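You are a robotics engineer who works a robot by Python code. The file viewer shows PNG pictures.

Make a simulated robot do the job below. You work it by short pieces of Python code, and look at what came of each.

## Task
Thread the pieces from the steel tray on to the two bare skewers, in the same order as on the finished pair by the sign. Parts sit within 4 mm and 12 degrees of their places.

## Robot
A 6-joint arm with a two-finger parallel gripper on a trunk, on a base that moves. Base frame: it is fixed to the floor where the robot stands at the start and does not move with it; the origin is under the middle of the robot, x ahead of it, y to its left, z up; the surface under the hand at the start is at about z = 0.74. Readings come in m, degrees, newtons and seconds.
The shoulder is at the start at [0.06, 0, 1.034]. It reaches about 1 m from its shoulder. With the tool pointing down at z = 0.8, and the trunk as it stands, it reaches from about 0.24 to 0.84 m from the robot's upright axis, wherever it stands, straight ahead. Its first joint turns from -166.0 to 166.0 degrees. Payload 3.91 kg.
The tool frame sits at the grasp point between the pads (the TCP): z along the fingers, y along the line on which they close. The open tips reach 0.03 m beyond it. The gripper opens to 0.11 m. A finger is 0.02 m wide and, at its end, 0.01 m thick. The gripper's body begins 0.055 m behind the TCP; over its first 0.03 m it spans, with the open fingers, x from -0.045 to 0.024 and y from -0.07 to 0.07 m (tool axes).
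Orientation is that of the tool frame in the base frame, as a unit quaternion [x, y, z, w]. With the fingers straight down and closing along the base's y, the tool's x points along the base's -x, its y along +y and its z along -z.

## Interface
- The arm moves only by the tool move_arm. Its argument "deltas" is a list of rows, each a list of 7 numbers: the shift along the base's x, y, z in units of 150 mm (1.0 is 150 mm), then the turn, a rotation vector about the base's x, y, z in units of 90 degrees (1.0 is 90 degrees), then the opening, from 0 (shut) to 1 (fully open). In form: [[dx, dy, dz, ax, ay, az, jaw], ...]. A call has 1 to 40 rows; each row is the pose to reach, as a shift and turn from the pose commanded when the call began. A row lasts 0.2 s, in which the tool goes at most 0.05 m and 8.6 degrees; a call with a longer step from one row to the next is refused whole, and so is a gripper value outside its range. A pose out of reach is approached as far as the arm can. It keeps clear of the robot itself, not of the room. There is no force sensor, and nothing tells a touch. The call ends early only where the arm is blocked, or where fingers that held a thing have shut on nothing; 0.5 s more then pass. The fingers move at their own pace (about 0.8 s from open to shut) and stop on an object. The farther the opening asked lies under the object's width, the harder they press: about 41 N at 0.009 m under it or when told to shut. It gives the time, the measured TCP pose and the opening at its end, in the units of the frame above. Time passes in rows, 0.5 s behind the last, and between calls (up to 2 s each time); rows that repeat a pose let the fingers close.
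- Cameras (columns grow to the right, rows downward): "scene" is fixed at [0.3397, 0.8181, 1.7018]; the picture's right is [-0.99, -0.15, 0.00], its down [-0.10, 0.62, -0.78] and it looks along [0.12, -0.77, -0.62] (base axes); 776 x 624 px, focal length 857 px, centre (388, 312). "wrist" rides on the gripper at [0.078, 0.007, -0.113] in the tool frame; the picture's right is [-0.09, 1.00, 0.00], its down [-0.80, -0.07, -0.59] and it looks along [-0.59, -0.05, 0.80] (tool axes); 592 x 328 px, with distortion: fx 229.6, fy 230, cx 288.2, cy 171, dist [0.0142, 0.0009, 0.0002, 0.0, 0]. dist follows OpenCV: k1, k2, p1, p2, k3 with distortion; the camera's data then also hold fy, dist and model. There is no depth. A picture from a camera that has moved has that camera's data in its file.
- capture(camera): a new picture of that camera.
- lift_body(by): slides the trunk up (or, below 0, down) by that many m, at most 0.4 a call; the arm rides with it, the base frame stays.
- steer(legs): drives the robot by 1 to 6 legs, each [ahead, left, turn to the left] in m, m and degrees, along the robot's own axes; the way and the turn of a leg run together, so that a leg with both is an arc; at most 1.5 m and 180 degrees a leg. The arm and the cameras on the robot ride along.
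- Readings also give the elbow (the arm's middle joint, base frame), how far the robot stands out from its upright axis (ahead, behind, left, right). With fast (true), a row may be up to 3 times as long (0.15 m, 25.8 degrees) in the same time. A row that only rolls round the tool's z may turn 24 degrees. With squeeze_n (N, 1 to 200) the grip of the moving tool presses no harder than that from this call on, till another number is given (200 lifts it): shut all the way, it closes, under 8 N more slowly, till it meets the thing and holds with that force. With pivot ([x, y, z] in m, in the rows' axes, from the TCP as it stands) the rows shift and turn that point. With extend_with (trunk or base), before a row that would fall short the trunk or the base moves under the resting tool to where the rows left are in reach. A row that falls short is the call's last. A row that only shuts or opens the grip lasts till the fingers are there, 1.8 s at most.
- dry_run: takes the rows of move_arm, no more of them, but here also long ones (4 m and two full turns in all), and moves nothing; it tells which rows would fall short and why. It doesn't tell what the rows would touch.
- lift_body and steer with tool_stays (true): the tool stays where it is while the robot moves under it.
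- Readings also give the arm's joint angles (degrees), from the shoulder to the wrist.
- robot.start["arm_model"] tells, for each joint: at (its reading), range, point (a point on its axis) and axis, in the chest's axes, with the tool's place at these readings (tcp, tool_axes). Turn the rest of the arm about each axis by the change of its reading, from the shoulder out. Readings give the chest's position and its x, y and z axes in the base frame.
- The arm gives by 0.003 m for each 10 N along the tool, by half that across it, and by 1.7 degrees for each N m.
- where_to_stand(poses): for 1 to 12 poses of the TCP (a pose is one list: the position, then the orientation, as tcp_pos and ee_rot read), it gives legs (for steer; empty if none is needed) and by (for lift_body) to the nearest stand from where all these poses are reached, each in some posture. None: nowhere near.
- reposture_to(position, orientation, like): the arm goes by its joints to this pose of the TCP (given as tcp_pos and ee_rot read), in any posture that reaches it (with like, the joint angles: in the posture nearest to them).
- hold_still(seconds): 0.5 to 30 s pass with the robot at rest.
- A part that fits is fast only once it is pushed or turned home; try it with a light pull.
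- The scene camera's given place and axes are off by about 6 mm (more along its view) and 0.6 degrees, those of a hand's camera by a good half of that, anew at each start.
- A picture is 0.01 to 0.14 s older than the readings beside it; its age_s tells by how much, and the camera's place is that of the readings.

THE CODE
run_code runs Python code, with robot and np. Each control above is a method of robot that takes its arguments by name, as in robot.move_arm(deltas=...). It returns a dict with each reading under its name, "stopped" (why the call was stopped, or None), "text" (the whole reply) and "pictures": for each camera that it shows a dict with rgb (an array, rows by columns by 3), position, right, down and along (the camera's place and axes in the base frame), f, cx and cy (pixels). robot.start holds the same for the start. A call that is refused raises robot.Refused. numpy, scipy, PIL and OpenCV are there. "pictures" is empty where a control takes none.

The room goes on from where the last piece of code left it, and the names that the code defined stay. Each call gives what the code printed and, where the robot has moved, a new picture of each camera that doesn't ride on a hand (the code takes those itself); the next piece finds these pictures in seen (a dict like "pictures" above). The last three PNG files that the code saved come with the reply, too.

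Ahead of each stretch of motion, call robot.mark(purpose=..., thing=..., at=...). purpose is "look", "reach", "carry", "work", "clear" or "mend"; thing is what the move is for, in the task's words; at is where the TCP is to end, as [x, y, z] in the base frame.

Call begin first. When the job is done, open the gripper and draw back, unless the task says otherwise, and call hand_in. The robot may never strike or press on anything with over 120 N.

Request:
begin()

```text
The code runs in /workdir/runs/start0.
t: 0.0
tcp_pos: [0.2406, -0.4586, 1.035]
ee_rot: [0.001, 1.0, 0.001, 0.001]
grip_width: 0.1099
joint angles: [60.9, 30.7, 0.0, 82.5, 0.0, 66.7, -60.9]
elbow: [0.1459, -0.1539, 1.4306]
trunk travel left (down, up): [-0.449, 0.091]
robot x, y, heading: [0.0021, 0.0001, 0.1]
stands out: [0.35, 0.28, 0.28, 0.53]
chest position: [0.001, -0.0015, 1.0352]
chest axes: [[1.0, 0.0, -0.0002], [0.0, 1.0, 0.0015], [0.0002, -0.0015, 1.0]]
at 0 s; pictures: scene
```

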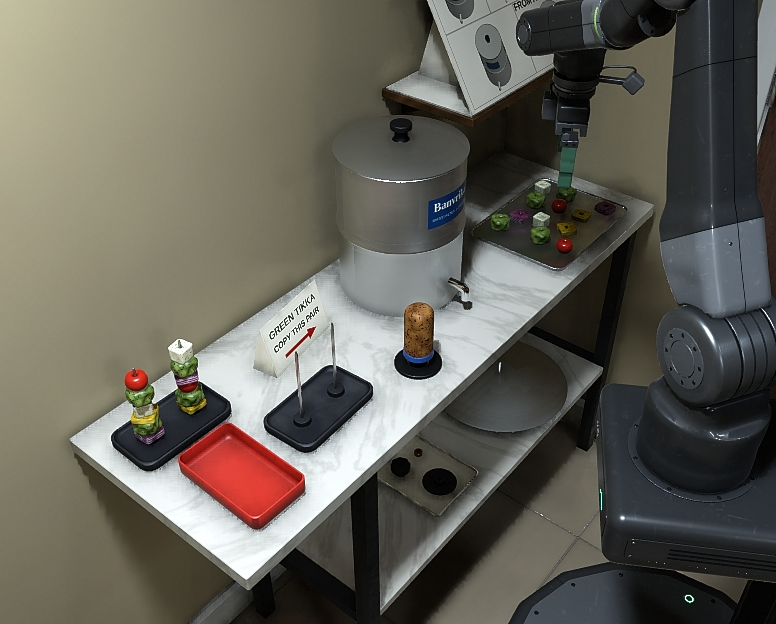

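```python
from PIL import Image
print(robot.start.keys())
print(robot.start['text'])
print(robot.start['arm_model'])
s=robot.capture(camera='scene'); w=robot.capture(camera='wrist')
print(s.keys())
S=s['pictures']['scene']; W=w['pictures']['wrist']
for P in (S,W):
    print({k:v for k,v in P.items() if k!='rgb'})
im=Image.fromarray(S['rgb'])
im.crop((90,270,390,540)).resize((1200,1080),Image.LANCZOS).save('a.png')
im.crop((460,150,660,290)).resize((1200,840),Image.LANCZOS).save('b.png')
Image.fromarray(W['rgb']).resize((1184,656),Image.LANCZOS).save('c.png')
```

```text
dict_keys(['stopped', 'text', 't', 'tcp_pos', 'ee_rot', 'grip_width', 'joint angles', 'elbow', 'trunk travel left (down, up)', 'robot x, y, heading', 'stands out', 'chest position', 'chest axes', 'pictures', 'arm_model'])
t: 0.0
tcp_pos: [0.2406, -0.4586, 1.035]
ee_rot: [0.001, 1.0, 0.001, 0.001]
grip_width: 0.1099
joint angles: [60.9, 30.7, 0.0, 82.5, 0.0, 66.7, -60.9]
elbow: [0.1459, -0.1539, 1.4306]
trunk travel left (down, up): [-0.449, 0.091]
robot x, y, heading: [0.0021, 0.0001, 0.1]
stands out: [0.35, 0.28, 0.28, 0.53]
chest position: [0.001, -0.0015, 1.0352]
chest axes: [[1.0, 0.0, -0.0002], [0.0, 1.0, 0.0015], [0.0002, -0.0015, 1.0]]
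{'at': [60.91, 30.74, 0.0, 82.5, -0.02, 66.74, -60.9], 'range': [[-164.0, 164.0], [-84.0, 118.0], [0.0, 0.0], [2.0, 152.0], [-164.0, 164.0], [-115.0, 115.0], [-172.0, 172.0]], 'point': [[0.0598, 0.0013, -0.1799], [0.0598, 0.0015, 0.0001], [0.0918, -0.0559, 0.1111], [0.1457, -0.1524, 0.3955], [0.1876, -0.2278, 0.3042], [0.2401, -0.4562, 0.208], [0.2401, -0.4563, 0.138]], 'axis': [[0.0002, -0.0015, -1.0], [0.8739, 0.4862, -0.0005], [0.0, 0.0, 0.0], [0.8739, 0.4862, -0.0005], [0.4468, -0.8035, -0.3933], [0.8738, 0.4863, -0.0008], [0.0002, -0.0019, -1.0]], 'slides': [False, False, False, False, False, False, False], 'tcp': [0.2401, -0.4566, 0.003], 'tool_axes': [[-1.0, 0.0001, -0.0002], [0.0001, 1.0, -0.0019], [0.0002, -0.0019, -1.0]]}
dict_keys(['stopped', 'text', 'taken', 'pictures'])
{'position': array([0.3397, 0.8181, 1.7018]), 'right': array([-0.9882, -0.1532,  0.    ]), 'down': array([-0.0957,  0.6173, -0.7809]), 'along': array([ 0.1196, -0.7717, -0.6246]), 'f': 857.2, 'cx': 388.0, 'cy': 312.0, 'age_s': 0.024}
{'position': array([ 0.1609, -0.4524,  1.1499]), 'right': array([0.0886, 0.9961, 0.0016]), 'down': array([ 0.8011, -0.0721,  0.5941]), 'along': array([ 0.5919, -0.0513, -0.8044]), 'f': 229.6, 'cx': 288.2, 'cy': 171.0, 'fy': 230.0, 'dist': array([0.0142, 0.0009, 0.0002, 0.    , 0.    ]), 'model': 'radial', 'age_s': 0.031}
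at 0 s; pictures: a.png, b.png, c.png
```

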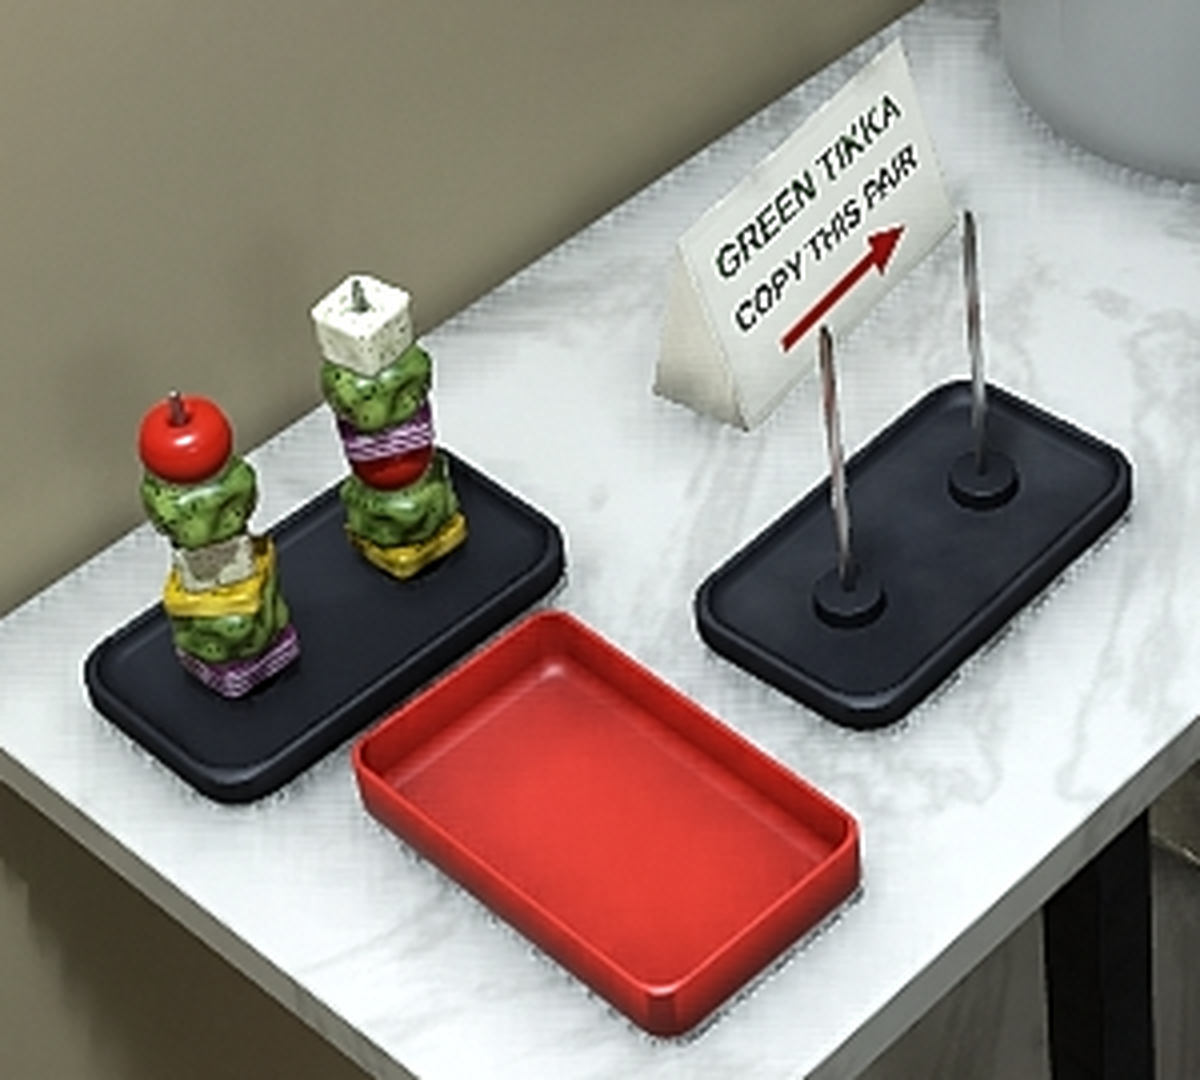

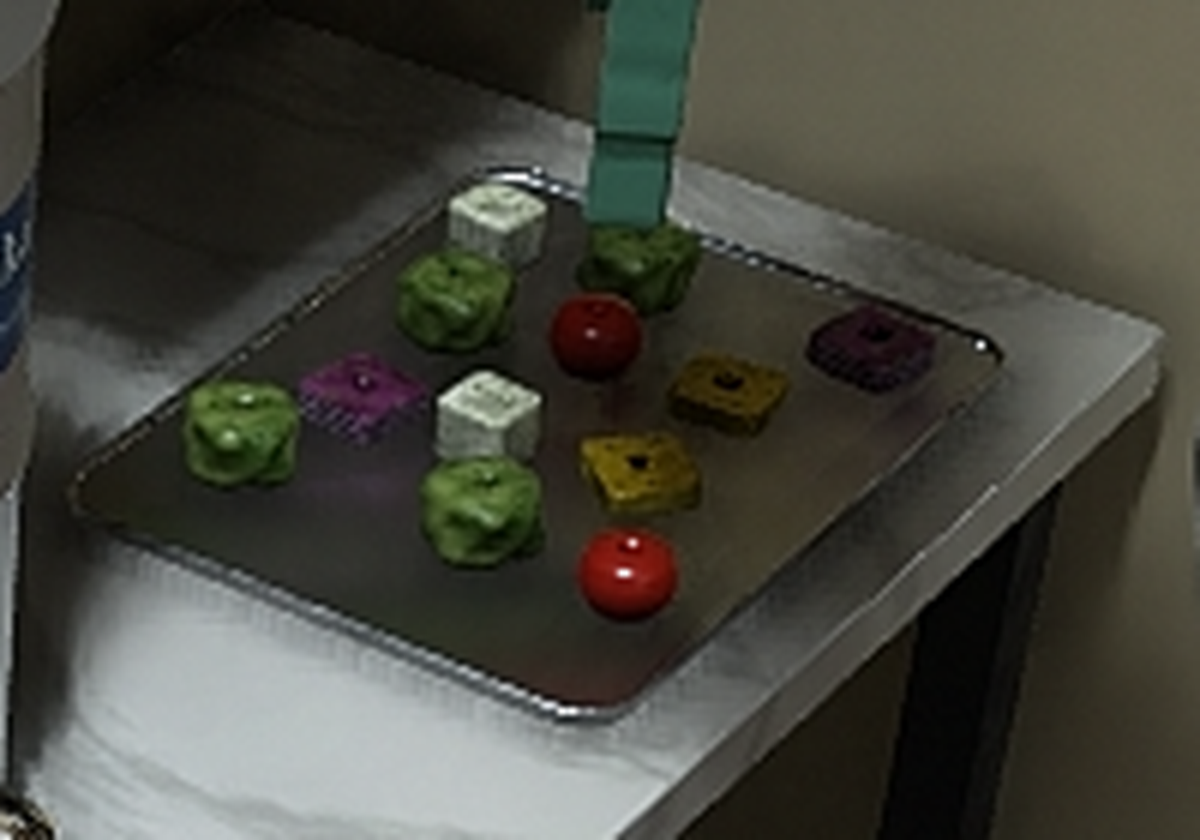

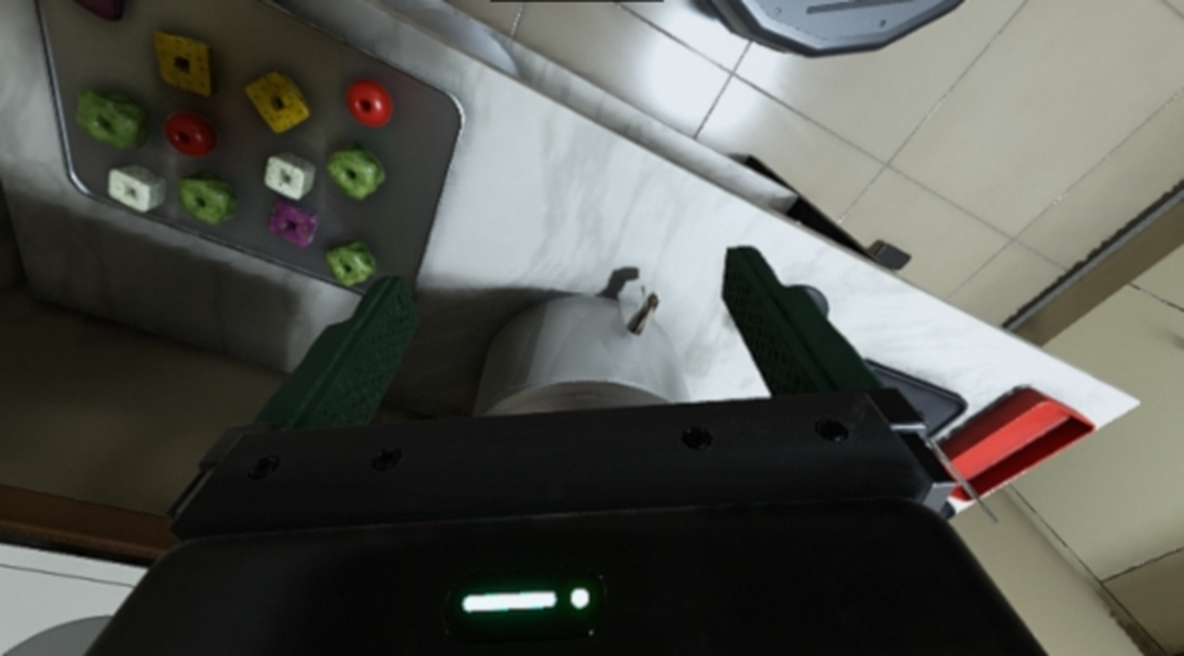

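```python
import cv2
from scipy.spatial.transform import Rotation as R
def ray(P,u,v):
    if 'dist' in P:
        K=np.array([[P['f'],0,P['cx']],[0,P['fy'],P['cy']],[0,0,1]])
        x,y=cv2.undistortPoints(np.array([[[u,v]]],float),K,np.array(P['dist']))[0,0]
    else:
        x,y=(u-P['cx'])/P['f'],(v-P['cy'])/P['f']
    d=P['along']+x*P['right']+y*P['down']
    return d/np.linalg.norm(d)
def onz(P,u,v,z):
    d=ray(P,u,v); return P['position']+d*(z-P['position'][2])/d[2]
def proj(P,X):
    d=np.array(X)-P['position']; x,y,z=d@P['right'],d@P['down'],d@P['along']
    x/=z;y/=z
    if 'dist' in P:
        k1,k2,p1,p2,k3=P['dist']; r2=x*x+y*y; g=1+k1*r2+k2*r2*r2
        x,y=x*g+2*p1*x*y+p2*(r2+2*x*x),y*g+p1*(r2+2*y*y)+2*p2*x*y
    return np.array([P['cx']+P['f']*x,P['cy']+P.get('fy',P['f'])*y])
def tri(obs):
    A=np.zeros((3,3));b=np.zeros(3)
    for P,u,v in obs:
        d=ray(P,u,v);M=np.eye(3)-np.outer(d,d);A+=M;b+=M@P['position']
    X=np.linalg.solve(A,b)
    return X,[np.round(proj(P,X)-[u,v],1) for P,u,v in obs]
np.set_printoptions(precision=4,suppress=True)
def avg(cam,n=8):
    Ps=[robot.capture(camera=cam)['pictures'][cam] for i in range(n)]
    P=dict(Ps[-1]);P['rgb']=np.mean([p['rgb'] for p in Ps],0).round().astype(np.uint8);return P
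S0=avg('scene');W0=avg('wrist')
print(np.abs(S0['rgb'].astype(int)-S['rgb']).mean())
for n,(u,v) in dict(c1=(70,441),c2=(248,586),c3=(654,205),skA=(302.5,420),skB=(335.7,390),mA=(150,437),mB=(192,404),filt=(402,285),pep=(418,364),sign=(277,377)).items():
    print(n,onz(S0,u,v,0.74))
print(tri([(S0,460+629/6,150+543/6),(W0,369/2,104/2)]))
print(tri([(S0,460+637/6,150+461/6),(W0,277/2,102/2)]))
print(tri([(S0,460+729/6,150+381/6),(W0,182/2,64/2)]))
print(tri([(S0,460+364/6,150+381/6),(W0,292/2,226/2)]))
print(tri([(S0,248,586),(W0,1140/2,402/2)]))
def crop(P,box,k,name,gam=1):
    a=P['rgb']
    if gam!=1:a=((a/255.)**gam*255).astype(np.uint8)
    Image.fromarray(a).crop(box).resize((int((box[2]-box[0])*k),int((box[3]-box[1])*k)),Image.BICUBIC).save(name)
crop(S0,(110,325,230,465),8,'a.png')
crop(S0,(260,310,380,460),8,'b.png')
crop(S0,(370,0,680,300),4,'c.png',0.7)
```

```text
0.639415504670015
c1 [0.9512 0.012  0.74  ]
c2 [0.6152 0.2137 0.74  ]
c3 [ 0.0202 -0.8173  0.74  ]
skA [ 0.6139 -0.0847  0.74  ]
skB [ 0.5764 -0.1583  0.74  ]
mA [ 0.8346 -0.0143  0.74  ]
mB [ 0.7949 -0.0921  0.74  ]
filt [ 0.5104 -0.4541  0.74  ]
pep [ 0.4531 -0.2405  0.74  ]
sign [ 0.6777 -0.1736  0.74  ]
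(array([ 0.2108, -0.6127,  0.7649]), [array([0.7, 0.2]), array([0. , 0.9])])
(array([ 0.2056, -0.6907,  0.7471]), [array([0.5, 0.1]), array([0.1, 0.7])])
(array([ 0.1748, -0.7479,  0.747 ]), [array([-0. , -0.1]), array([-0. , -0.1])])
(array([ 0.3006, -0.7215,  0.7518]), [array([-0.2, -0.3]), array([ 0.1, -0.4])])
(array([0.6212, 0.2048, 0.7284]), [array([-1.6, -1.4]), array([ 0.5, -1. ])])
at 0 s; pictures: a.png, b.png, c.png
```

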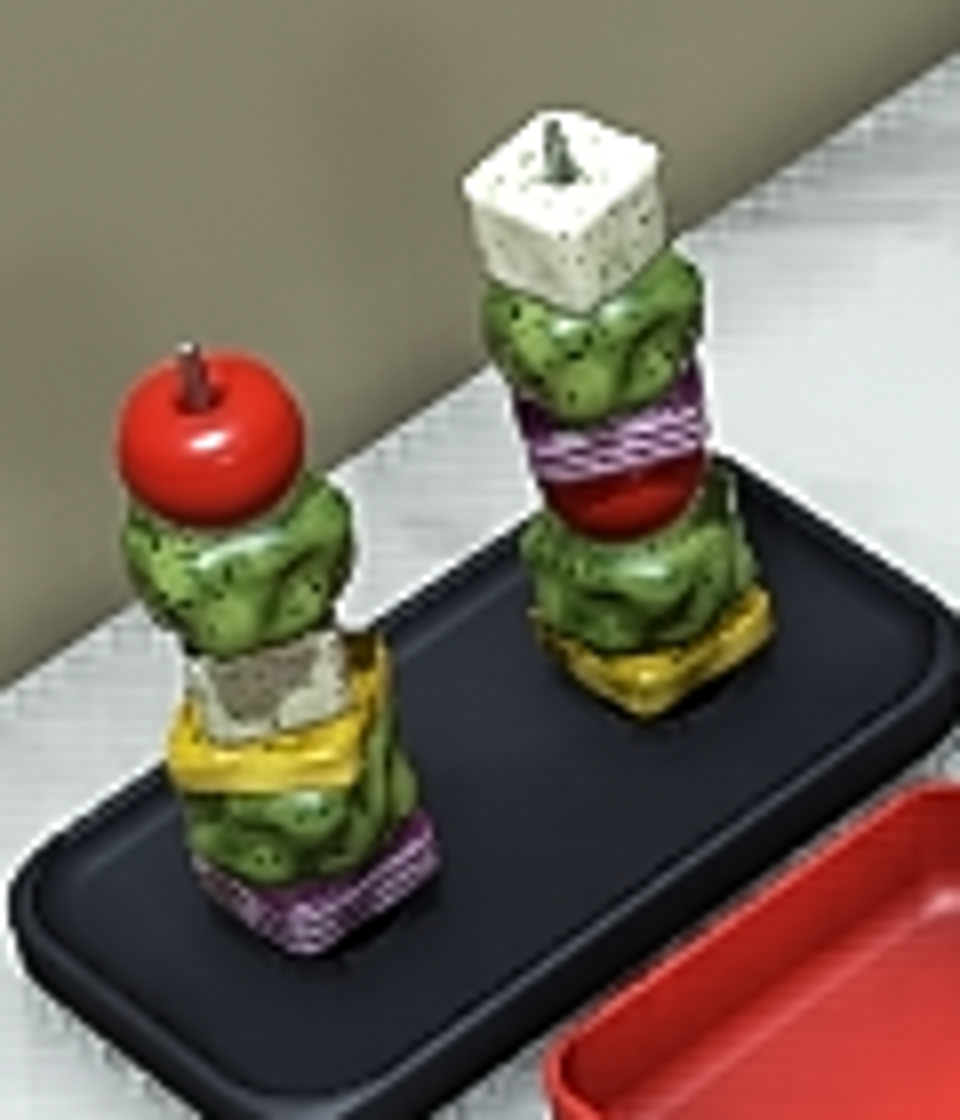

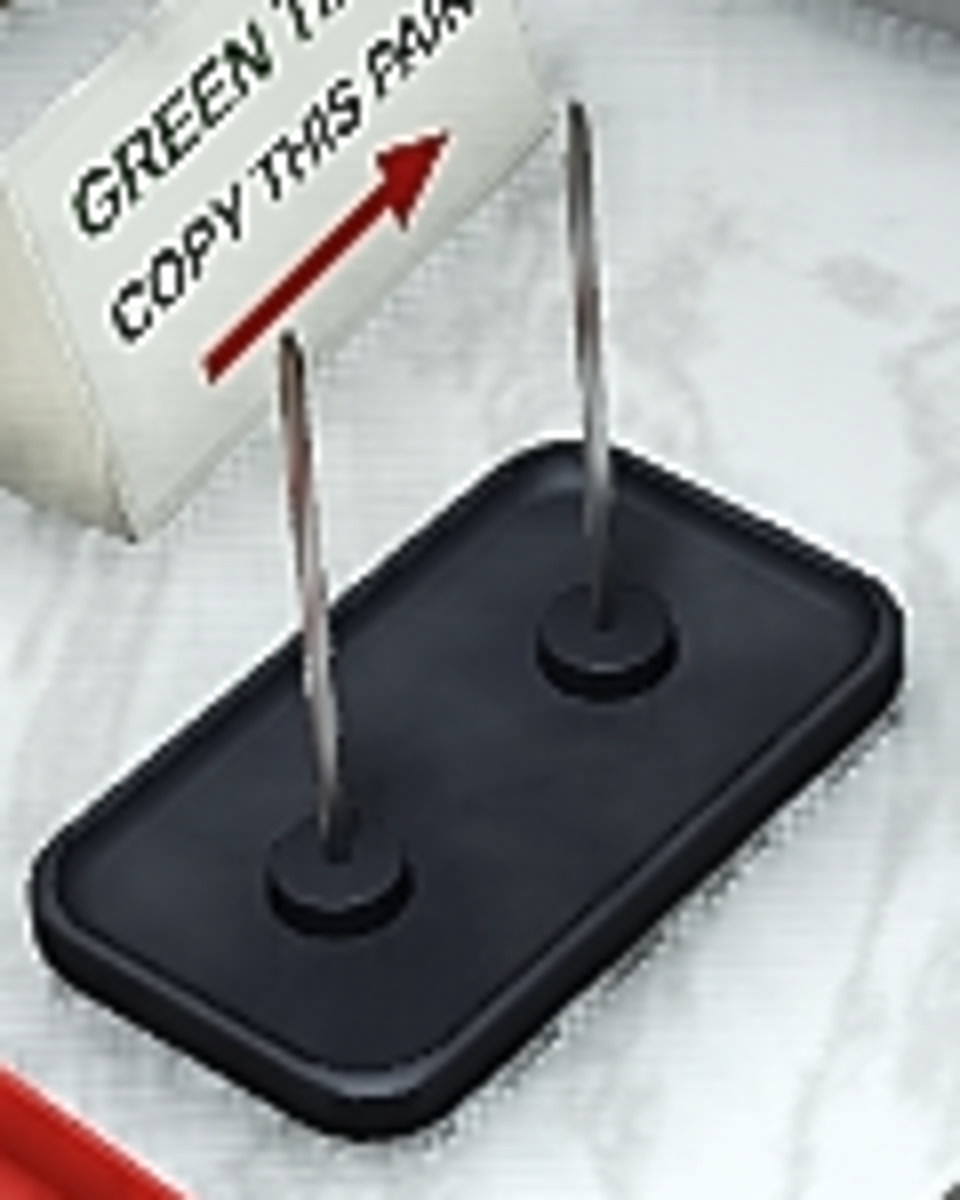

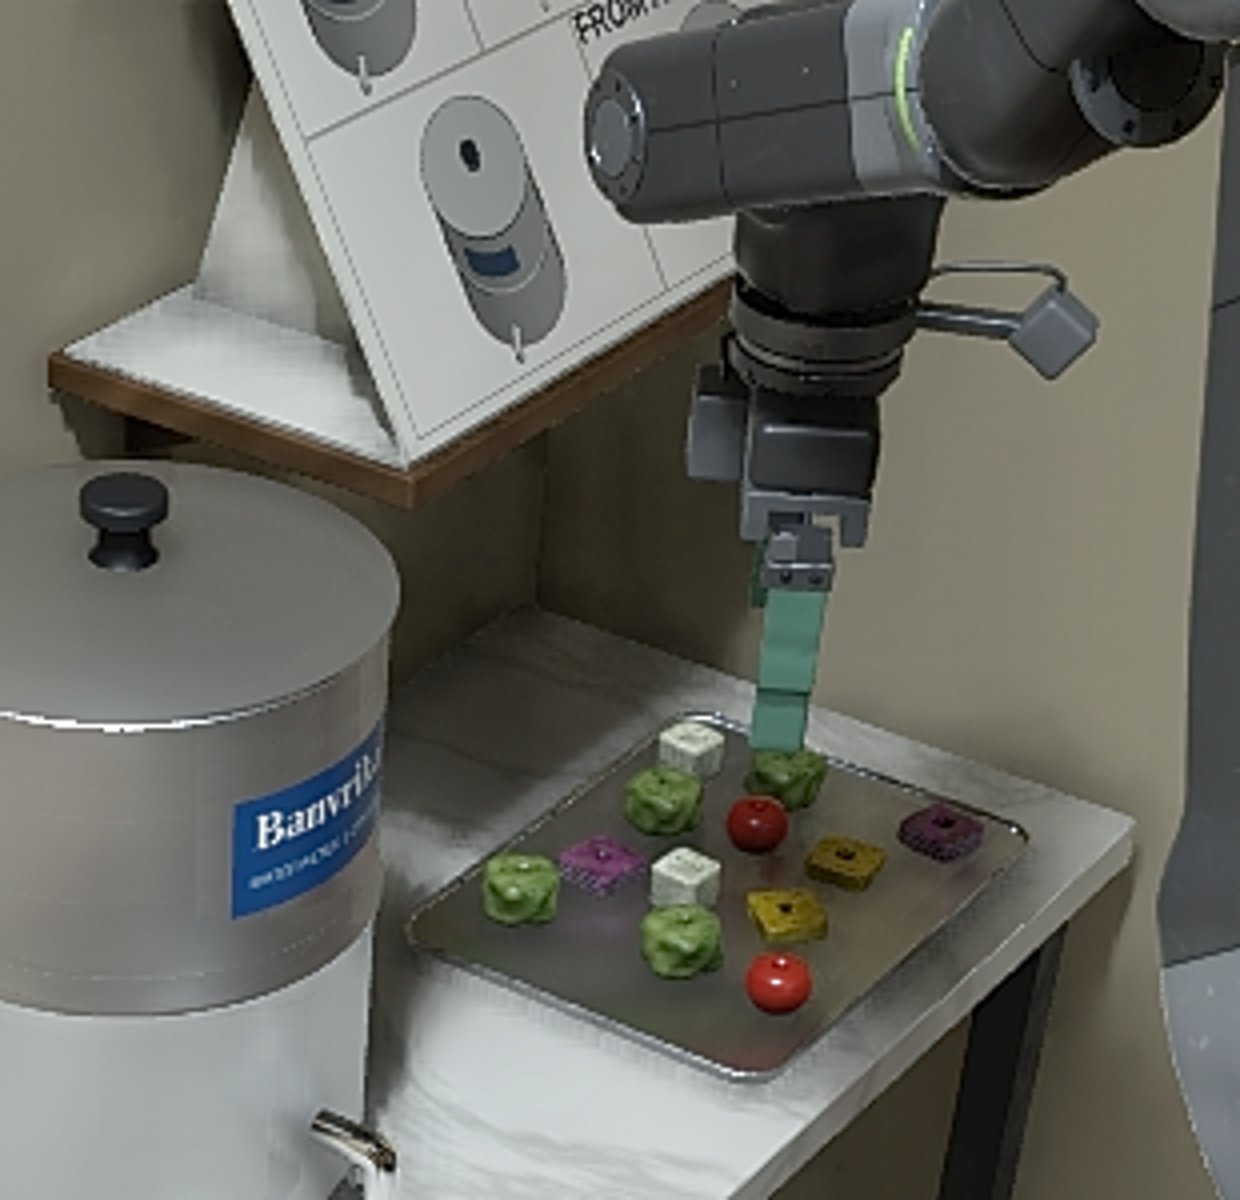

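```python
nT=np.array([0.866,-0.5,0]);tT=np.array([0.5,0.866,0])
def onplane(P,u,v,n,c):
    d=ray(P,u,v);return P['position']+d*(c-P['position']@n)/(d@n)
for c in (0.82,0.84,0.86):
    X=onplane(S0,385,88,nT,c);print('shelf back',X,X@tT); Y=onz(S0,472,118,X[2]);print('front',Y,Y@nT,Y@tT); Y=onz(S0,552,69,X[2]);print('front2',Y,Y@nT,Y@tT)
def height(P,base,u,v):
    zs=np.arange(0.7,1.3,0.0005);e=[np.linalg.norm(proj(P,[base[0],base[1],z])-[u,v]) for z in zs];i=np.argmin(e);return zs[i],e[i]
for zb in (0.745,0.755):
  for n,b,t in (('A',(260+338/8,310+855/8),(260+288/8,310+333/8)),('B',(260+606/8,310+625/8),(260+575/8,310+100/8))):
    B=onz(S0,*b,zb);print(n,B,height(S0,B,*t))
B=onz(S0,418,363,0.74);print('candle',B,height(S0,B,419,308))
for z in (1.0,1.02,1.04):
    print('filter top',onz(S0,401,147,z),onz(S0,332,150,z),onz(S0,470,150,z))
print('filter front',onz(S0,402,316,0.735))
pcs=dict(red1=(629,543,.762),yel1=(637,461,.748),yel2=(729,381,.748),pur1=(364,381,.75),pur2=(877,331,.75),whi1=(490,392,.76),whi2=(497,203,.76),red2=(597,308,.762),g1=(485,478,.762),g2=(243,398,.762),g3=(455,268,.762),g4=(642,232,.762))
for n,(u,v,z) in pcs.items():
    X=onz(S0,460+u/6,150+v/6,z);print(n,X,'r',np.hypot(X[0]-.06,X[1]).round(3),'n',(X@nT).round(3),'t',(X@tT).round(3),proj(W0,X)*2)
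print('cam in scene',(proj(S0,W0['position'])-[370,0])*4,(proj(S0,robot.start['tcp_pos'])-[370,0])*4)
print('side wall',onz(S0,504,151,0.735)@tT)
crop(W0,(0,0,240,160),6,'a.png',0.7)
crop(S0,(490,0,776,330),4,'b.png',0.6)
```

```text
shelf back [ 0.5726 -0.6483  1.0404] -0.2751829950695191
front [ 0.4053 -0.5499  1.0404] 0.6259415191387303 -0.27357493979680164
front2 [ 0.2703 -0.7827  1.0404] 0.6253899649717015 -0.5426657591295245
shelf back [ 0.5775 -0.6797  1.0263] -0.2998603906826733
front [ 0.4067 -0.5792  1.0263] 0.6417899574803844 -0.2982179337152446
front2 [ 0.2688 -0.8169  1.0263] 0.6412266037201497 -0.5730655080385068
shelf back [ 0.5825 -0.7111  1.0122] -0.3245377862958276
front [ 0.4081 -0.6084  1.0122] 0.6576383958220386 -0.3228609276336877
front2 [ 0.2673 -0.8512  1.0122] 0.657063242468598 -0.6034652569474892
A [ 0.6144 -0.0865  0.745 ] (np.float64(0.8794999999999802), np.float64(0.49211734370100435))
B [ 0.5759 -0.1574  0.745 ] (np.float64(0.88149999999998), np.float64(0.46289532307771836))
A [ 0.6115 -0.077   0.755 ] (np.float64(0.8879999999999793), np.float64(0.4925479078798659))
B [ 0.5735 -0.1472  0.755 ] (np.float64(0.889999999999979), np.float64(0.4620688010767119))
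candle [ 0.4534 -0.243   0.74  ] (np.float64(0.8569999999999827), np.float64(0.6541321093301664))
filter top [ 0.5218 -0.503   1.    ] [ 0.6372 -0.4741  1.    ] [ 0.4032 -0.5104  1.    ]
filter top [ 0.5166 -0.4654  1.02  ] [ 0.6288 -0.4373  1.02  ] [ 0.4014 -0.4726  1.02  ]
filter top [ 0.5114 -0.4277  1.04  ] [ 0.6203 -0.4005  1.04  ] [ 0.3996 -0.4347  1.04  ]
filter front [ 0.4982 -0.3689  0.735 ]
red1 [ 0.2116 -0.6178  0.762 ] r 0.636 n 0.492 t -0.429 [364.2197 106.9726]
yel1 [ 0.2067 -0.6899  0.748 ] r 0.705 n 0.524 t -0.494 [278.1703 105.1008]
yel2 [ 0.1748 -0.7462  0.748 ] r 0.755 n 0.524 t -0.559 [183.2905  63.7252]
pur1 [ 0.2999 -0.7236  0.75  ] r 0.762 n 0.622 t -0.477 [290.597  223.8921]
pur2 [ 0.1231 -0.7842  0.75  ] r 0.787 n 0.499 t -0.618 [ 77.9409 -21.9962]
whi1 [ 0.2576 -0.7069  0.76  ] r 0.734 n 0.577 t -0.483 [280.457  178.0877]
whi2 [ 0.257  -0.8355  0.76  ] r 0.858 n 0.64 t -0.595 [129.8107 190.0458]
red2 [ 0.2217 -0.7645  0.762 ] r 0.781 n 0.574 t -0.551 [185.1102 138.2077]
g1 [ 0.2587 -0.6496  0.762 ] r 0.679 n 0.549 t -0.433 [347.54   174.1797]
g2 [ 0.3407 -0.6869  0.762 ] r 0.742 n 0.639 t -0.425 [342.5874 267.4852]
g3 [ 0.2712 -0.7841  0.762 ] r 0.812 n 0.627 t -0.543 [198.1416 202.7048]
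g4 [ 0.2058 -0.8194  0.762 ] r 0.832 n 0.588 t -0.607 [102.296  121.7707]
cam in scene [1048.5618  363.8554] [796.1195 611.7113]
side wall -0.7090915903284744
at 0 s; pictures: a.png, b.png
```

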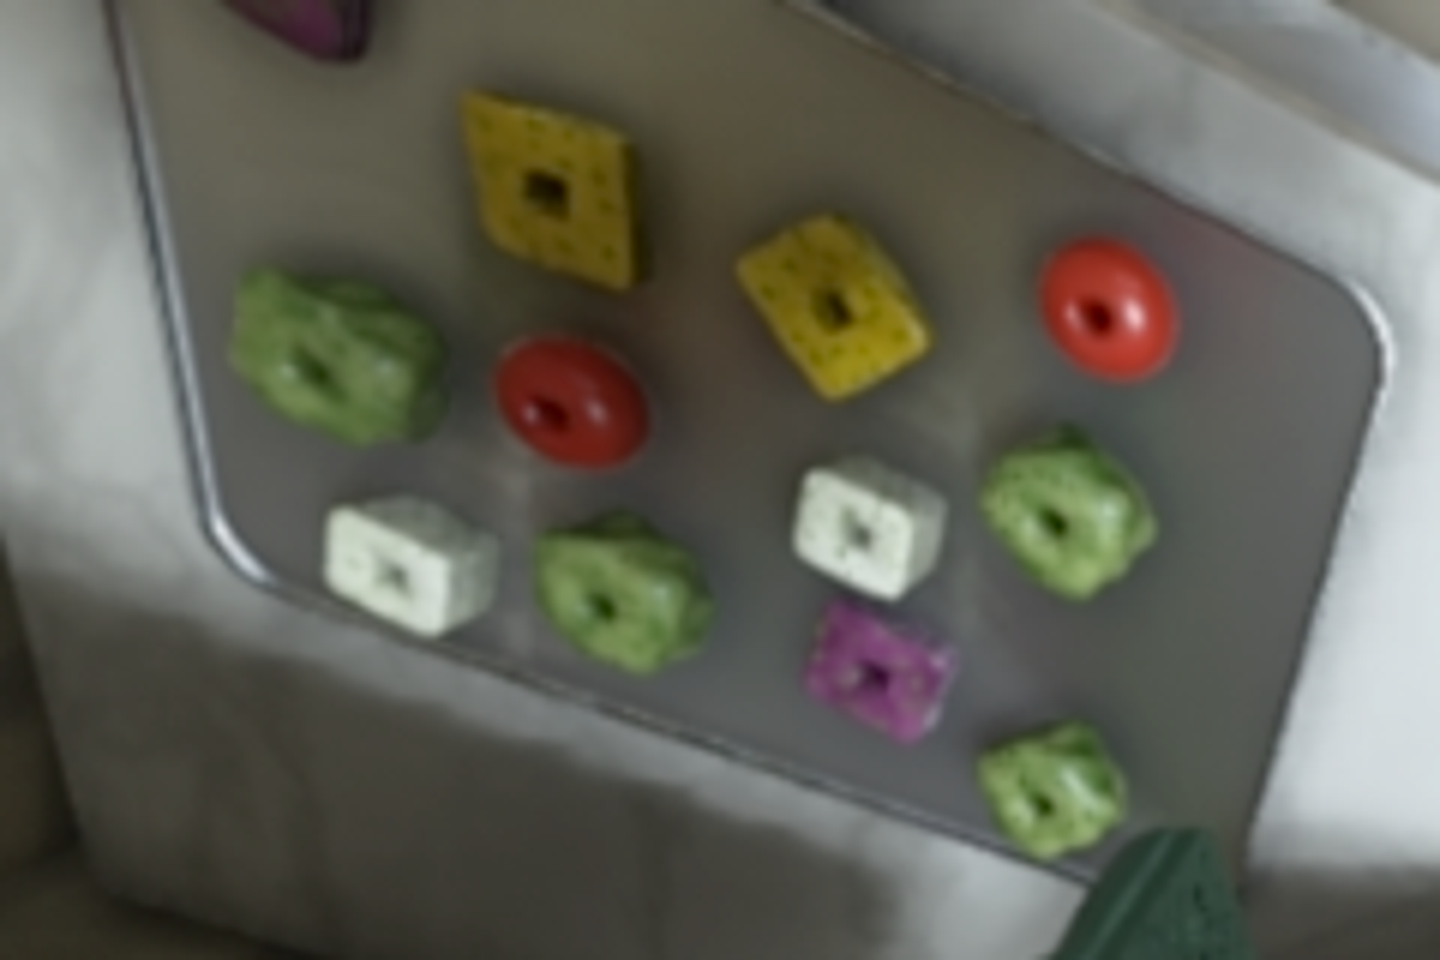

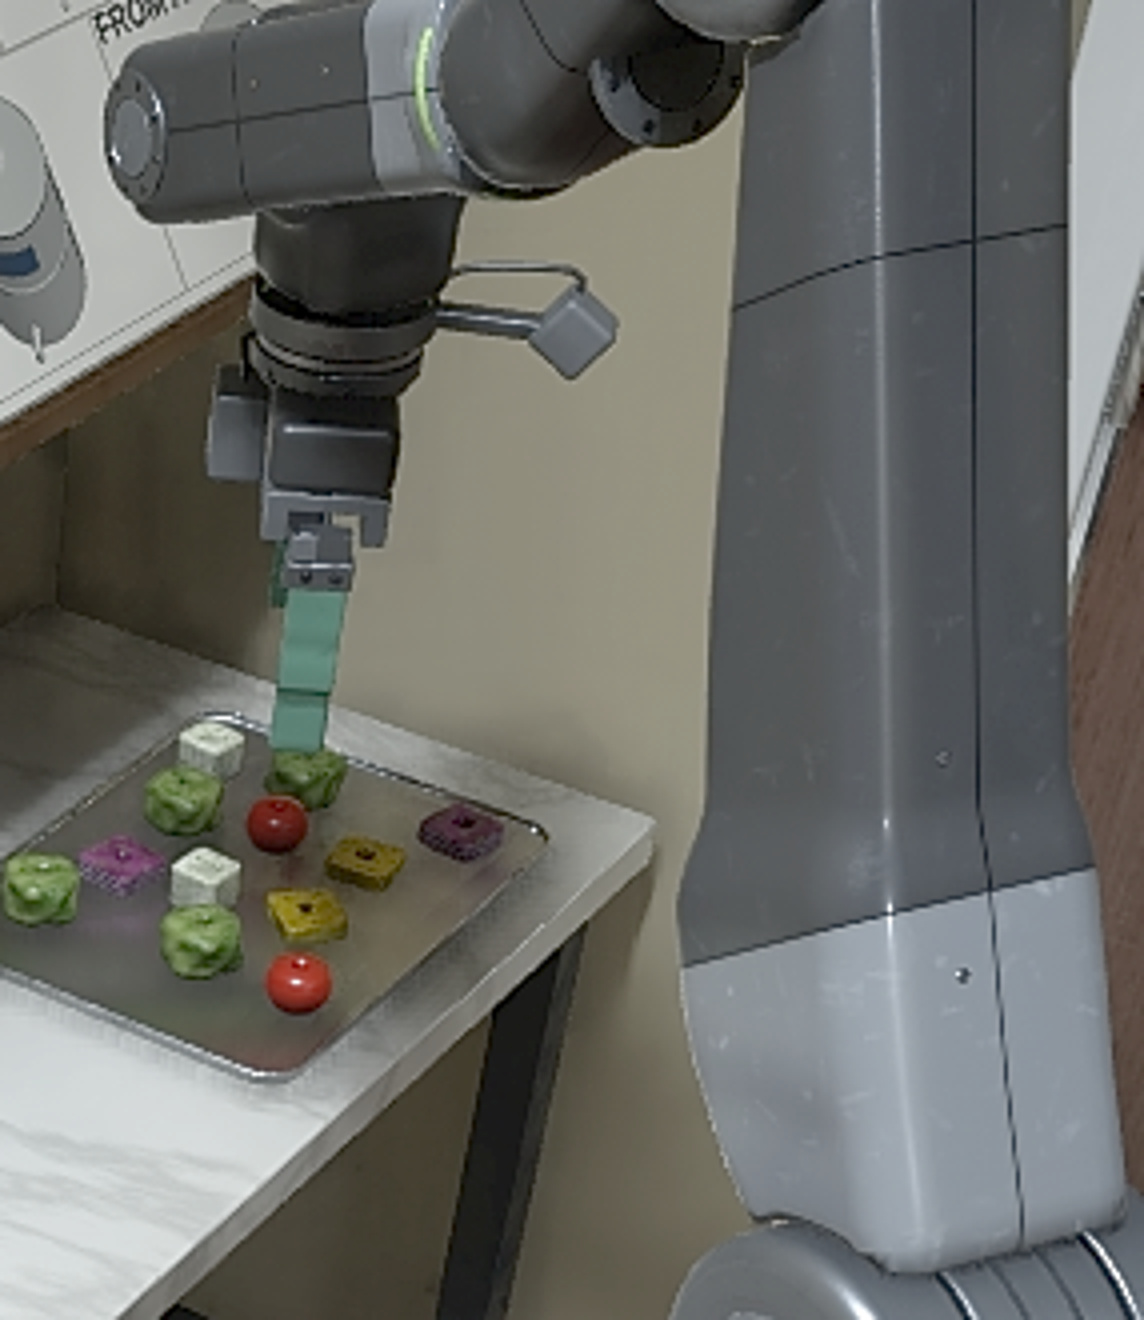

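```python
def projN(P,X):
    d=X-P['position']; z=d@P['along']; x=d@P['right']/z; y=d@P['down']/z
    if 'dist' in P:
        k1,k2,p1,p2,k3=P['dist']; r2=x*x+y*y; g=1+k1*r2+k2*r2*r2
        x,y=x*g+2*p1*x*y+p2*(r2+2*x*x),y*g+p1*(r2+2*y*y)+2*p2*x*y
    return np.stack([P['cx']+P['f']*x,P['cy']+P.get('fy',P['f'])*y],-1)
def NT(n,t,z): return n*nT+t*tT+np.array([0,0,z])
def top(P,z,n0,n1,t0,t1,res=0.00025,gam=0.7,grid=0.02):
    # picture: up = +n, left = +t
    ns=np.arange(n1,n0,-res);ts=np.arange(t1,t0,-res)
    X=ns[:,None,None]*nT+ts[None,:,None]*tT+np.array([0,0,z])
    uv=projN(P,X).astype(np.float32)
    a=((P['rgb']/255.)**gam*255).astype(np.uint8)
    im=cv2.remap(a,uv[...,0]-0.5,uv[...,1]-0.5,cv2.INTER_CUBIC)
    if grid:
      for n in np.arange(np.ceil(n0/grid)*grid,n1,grid):
        r=int((n1-n)/res);cv2.putText(im,'%.3f'%n,(0,r+4),0,0.45,(255,255,0),1)
        for t in np.arange(np.ceil(t0/grid)*grid,t1,grid):
            c=int((t1-t)/res);cv2.circle(im,(c,r),1,(0,255,255),-1)
      for t in np.arange(np.ceil(t0/grid)*grid,t1,grid):
        c=int((t1-t)/res);cv2.putText(im,'%.3f'%t,(c-25,12),0,0.45,(255,255,0),1)
    return im
Image.fromarray(top(W0,0.748,0.44,0.69,-0.66,-0.37)).save('a.png')
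Image.fromarray(top(S0,0.748,0.44,0.69,-0.66,-0.37)).save('b.png')
for n,(a,b) in dict(red1=(1099,317),yel1=(836,311),yel2=(546,192),pur1=(876,679),whi1=(856,533),whi2=(392,573),red2=(549,413),g1=(1054,521),g2=(1044,803),g3=(601,606),g4=(315,372)).items():
    u,v,_=pcs[n];X,e=tri([(S0,460+u/6,150+v/6),(W0,a/6,b/6)]);print(n,X,round(X@nT,4),round(X@tT,4),e)
```

```text
red1 [ 0.2112 -0.6155  0.7633] 0.4907 -0.4274 [array([0.3, 0.1]), array([0. , 0.4])]
yel1 [ 0.2062 -0.6891  0.7483] 0.5231 -0.4937 [array([0.3, 0. ]), array([0. , 0.4])]
yel2 [ 0.1748 -0.7479  0.747 ] 0.5253 -0.5603 [array([-0. , -0.1]), array([-0. , -0.1])]
pur1 [ 0.3007 -0.7215  0.7519] 0.6211 -0.4744 [array([-0.3, -0.3]), array([ 0.1, -0.5])]
whi1 [ 0.2574 -0.701   0.7633] 0.5734 -0.4783 [array([0.3, 0.1]), array([-0. ,  0.4])]
whi2 [ 0.2573 -0.8342  0.761 ] 0.6399 -0.5937 [array([-0.1, -0.2]), array([ 0. , -0.2])]
red2 [ 0.2215 -0.7672  0.7604] 0.5754 -0.5537 [array([ 0.1, -0.1]), array([-0.,  0.])]
g1 [ 0.2584 -0.6454  0.7644] 0.5465 -0.4297 [array([0.3, 0.1]), array([-0. ,  0.3])]
g2 [ 0.3402 -0.6802  0.7657] 0.6348 -0.419 [array([0.3, 0.2]), array([-0.1,  0.3])]
g3 [ 0.2709 -0.7812  0.7633] 0.6252 -0.5411 [array([0.2, 0.1]), array([-0.1,  0.3])]
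g4 [ 0.2066 -0.8159  0.7643] 0.5869 -0.6033 [array([-0.2, -0.2]), array([-0. , -0.4])]
at 0 s; pictures: a.png, b.png
```

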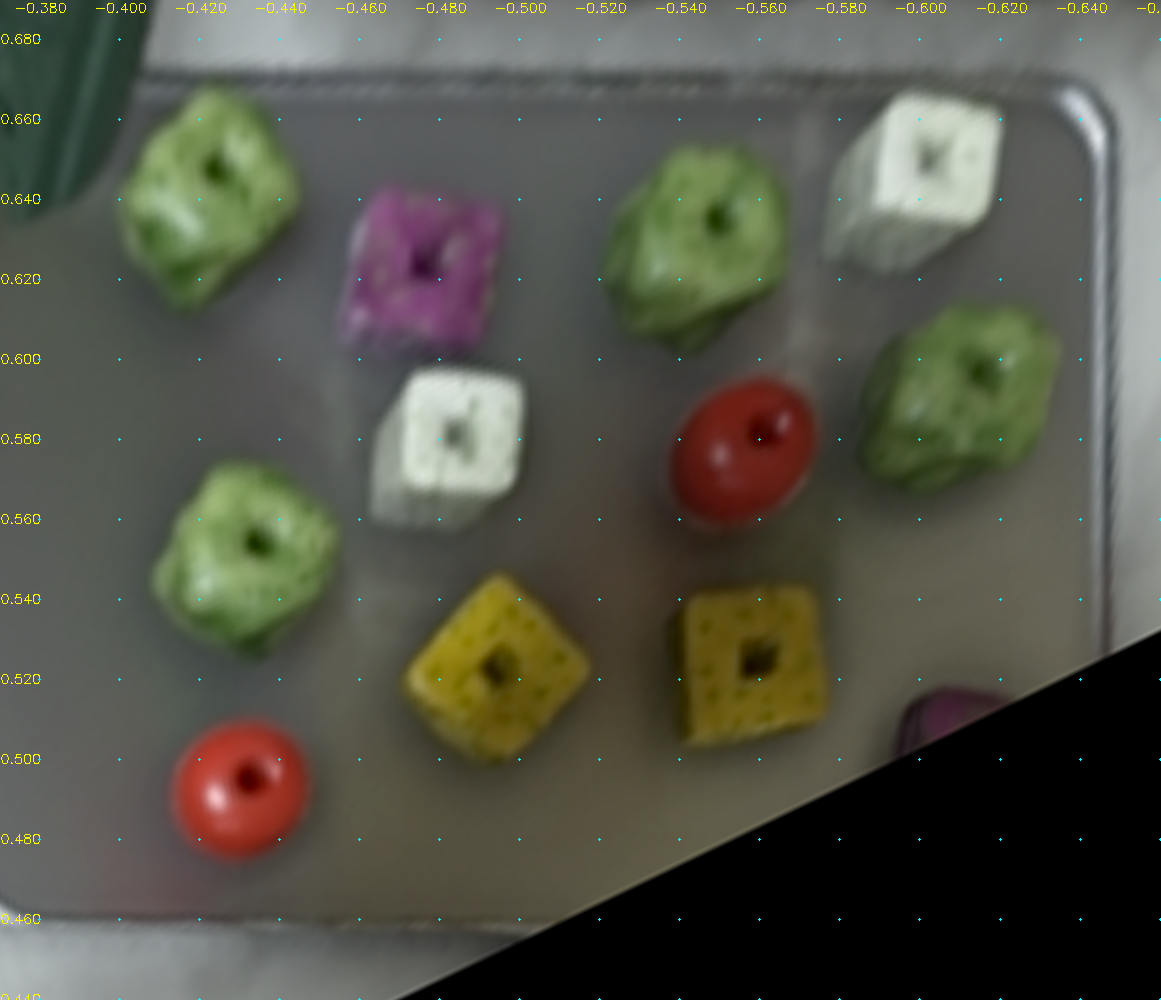

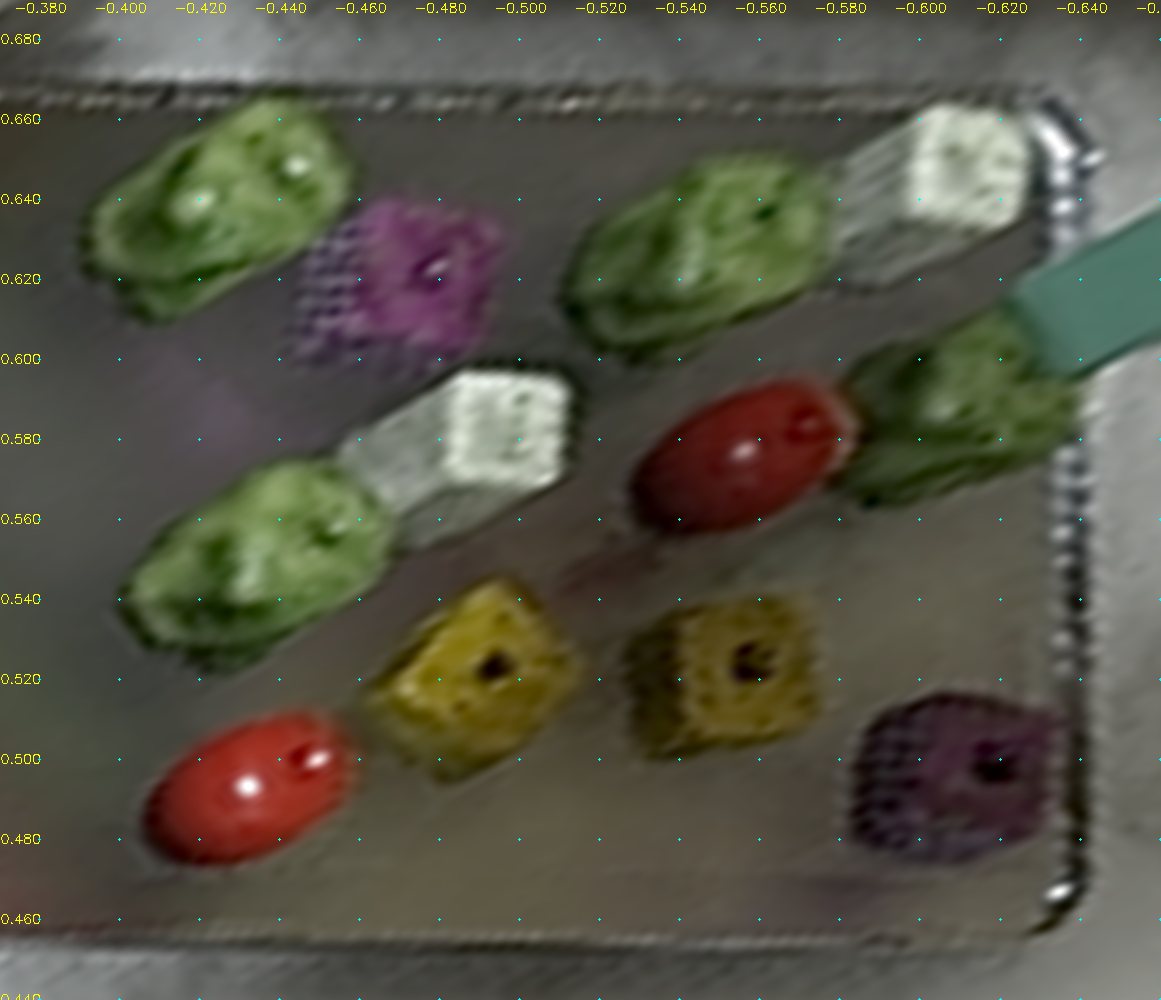

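```python
from scipy.optimize import least_squares
AM=robot.start['arm_model'];AT=np.array(AM['at']);PT=np.array(AM['point']);AX=np.array(AM['axis']);RNG=np.array(AM['range'])
st=robot.start
def chest(r): return np.array(r['chest position']),np.array(r['chest axes']).T
CH=chest(st)
def fk(q,ch=None,links=False):
    cp,cR=ch or CH
    Rm=cR.copy();p=cp.copy();L=[]
    for i in range(7):
        if i!=2:
            a=AX[i]/np.linalg.norm(AX[i]);Ri=cv2.Rodrigues(a*np.radians(q[i]-AT[i]))[0]
            p=p+Rm@(PT[i]-Ri@PT[i]);Rm=Rm@Ri
        L.append((p.copy(),Rm.copy()))
    X=p+Rm@np.array(AM['tcp']);T=Rm@np.array(AM['tool_axes']).T
    return (X,T,L) if links else (X,T)
IDX=[0,1,3,4,5,6]
def ik(X,T,q0,ch=None):
    q=np.array(q0,float)
    for it in range(100):
        x,t,L=fk(q,ch,True)
        e=np.r_[X-x,0.3*R.from_matrix(T@t.T).as_rotvec()]
        if np.linalg.norm(e)<1e-6:break
        J=np.zeros((6,6))
        for k,i in enumerate(IDX):
            a=L[i][1]@AX[i];pt=L[i][0]+L[i][1]@PT[i];J[:3,k]=np.cross(a,x-pt);J[3:,k]=0.3*a
        dq=np.linalg.solve(J.T@J+1e-6*np.eye(6),J.T@e)
        dq*=min(1,0.2/np.abs(dq).max());q[IDX]+=np.degrees(dq)
    return q,np.linalg.norm(e)
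def ori(psi,th):
    a=np.radians(psi-30);t=np.radians(th);h=np.array([np.cos(a),np.sin(a),0]);up=np.array([0,0,1.])
    z=h*np.sin(t)-up*np.cos(t);x=h*np.cos(t)+up*np.sin(t)
    return np.c_[x,np.cross(z,x),z]
# sphere model: (link index, point at the start readings in chest axes, radius)
T0=np.array(AM['tool_axes']).T;X0=np.array(AM['tcp'])
SP=[]
for s in np.linspace(-0.065,0.075,7): SP.append((4,PT[5]+AX[5]*s,0.04,'wrist'))
for s in np.linspace(0.03,0.26,8):
    SP.append((4,PT[5]-AX[4]*s,0.045,'fore'))
    if s<0.16:SP.append((4,PT[5]-AX[4]*s-AX[5]*0.05,0.04,'fore'))
SP.append((3,PT[3],0.07,'elbow'))
for z in (-0.18,-0.15,-0.12): SP.append((6,X0+T0@[0,0,z],0.04,'flange'))
for y in np.linspace(-.055,.055,7):
    for x in (-0.03,0.009): SP.append((6,X0+T0@[x,y,-0.07],0.018,'body'))
SP.append((6,X0+T0@[0.084,0.007,-0.122],0.02,'cam'))
def spheres(q,ch=None):
    _,_,L=fk(q,ch,True);return np.array([L[i][0]+L[i][1]@p for i,p,r,n in SP]),np.array([s[2] for s in SP])
def overlay(P,q,box,k,name):
    im=np.array(Image.fromarray(((P['rgb']/255.)**0.6*255).astype(np.uint8)).crop(box).resize(((box[2]-box[0])*k,(box[3]-box[1])*k),Image.BICUBIC))
    C,r=spheres(q)
    for c,rr in zip(C,r):
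        uv=(proj(P,c)-box[:2])*k;cv2.circle(im,tuple(uv.astype(int)),int(rr*P['f']/((c-P['position'])@P['along'])*k),(255,255,0),1)
    Image.fromarray(im).save(name)
overlay(S0,st['joint angles'],(490,0,776,230),4,'a.png')
print(fk(st['joint angles']))
ch2=(CH[0]-0.15*tT,CH[1])
for nm,(n,t,z,psi,q0) in dict(whi2=(.64,-.594,.75,-8,[70,50,0,90,-35,30,-140]),g2=(.635,-.419,.75,0,[70,50,0,90,-35,30,-140]),red1=(.49,-.427,.75,0,[70,50,0,90,-35,30,-140]),yel1=(.523,-.494,.745,45,[70,50,0,90,-35,30,-140]),Atop=(.575,.232,.91,0,[0,50,0,90,-120,-20,-60]),Abot=(.575,.232,.76,0,[0,50,0,90,-120,-20,-60]),Btop=(.575,.152,.91,0,[0,50,0,90,-120,-20,-60]),Bbot=(.575,.152,.76,0,[0,50,0,90,-120,-20,-60])).items():
    T=ori(psi,35);X=NT(n,t,z)-T[:,2]*0.02
    for sg in (1,-1):
        qq=np.array(q0,float);qq[[4,6]]*=sg
        q,e=ik(X,T,qq,ch2);print(nm,q.round(1),round(e,5))
crop(W0,(110,100,470,240),4,'b.png',0.5)
```

```text
(array([ 0.2413, -0.4582,  1.0378]), array([[-1.    ,  0.0001,  0.001 ],
       [ 0.0001,  1.    , -0.0015],
       [-0.001 , -0.0015, -1.    ]]))
whi2 [  70.2   73.     0.    50.9   36.8   30.7 -240. ] 0.0
whi2 [ 70.2  73.    0.   50.9  36.8  30.7 120. ] 0.0
g2 [  59.4   64.6    0.    71.7   53.8   20.4 -256.8] 0.0
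g2 [ 59.4  64.6   0.   71.7  53.8  20.4 103.2] 0.0
red1 [  70.1   61.4    0.   106.3  -55.5  -26.6 -162.2] 0.0
red1 [73.3 58.9  0.  89.3 78.9 23.6 64.4] 0.0
yel1 [  76.2   69.4    0.    61.    42.2   58.6 -296.8] 0.0
yel1 [76.2 69.4  0.  61.  42.2 58.6 63.2] 0.0
Atop [  -6.2   46.2    0.    77.5 -218.6  -33.    64.7] 0.0
Atop [ -6.2  46.2   0.   77.5 141.4 -33.   64.7] 0.0
Abot [-10.7  64.4   0.   91.3 -99.   22.2 -45.2] 0.0
Abot [ -8.   62.3   0.   74.7 122.8 -24.8  87.2] 0.0
Btop [   1.4   41.8    0.    86.5 -219.7  -25.5   60.9] 0.0
Btop [  1.4  41.8   0.   86.5 140.3 -25.5  60.9] 0.0
Bbot [ -14.8   58.5    0.    99.9  -30.6    3.3 -113.3] 0.16608
Bbot [ -1.8  59.4   0.   82.9 110.9 -18.9  95. ] 0.0
at 0 s; pictures: a.png, b.png
```

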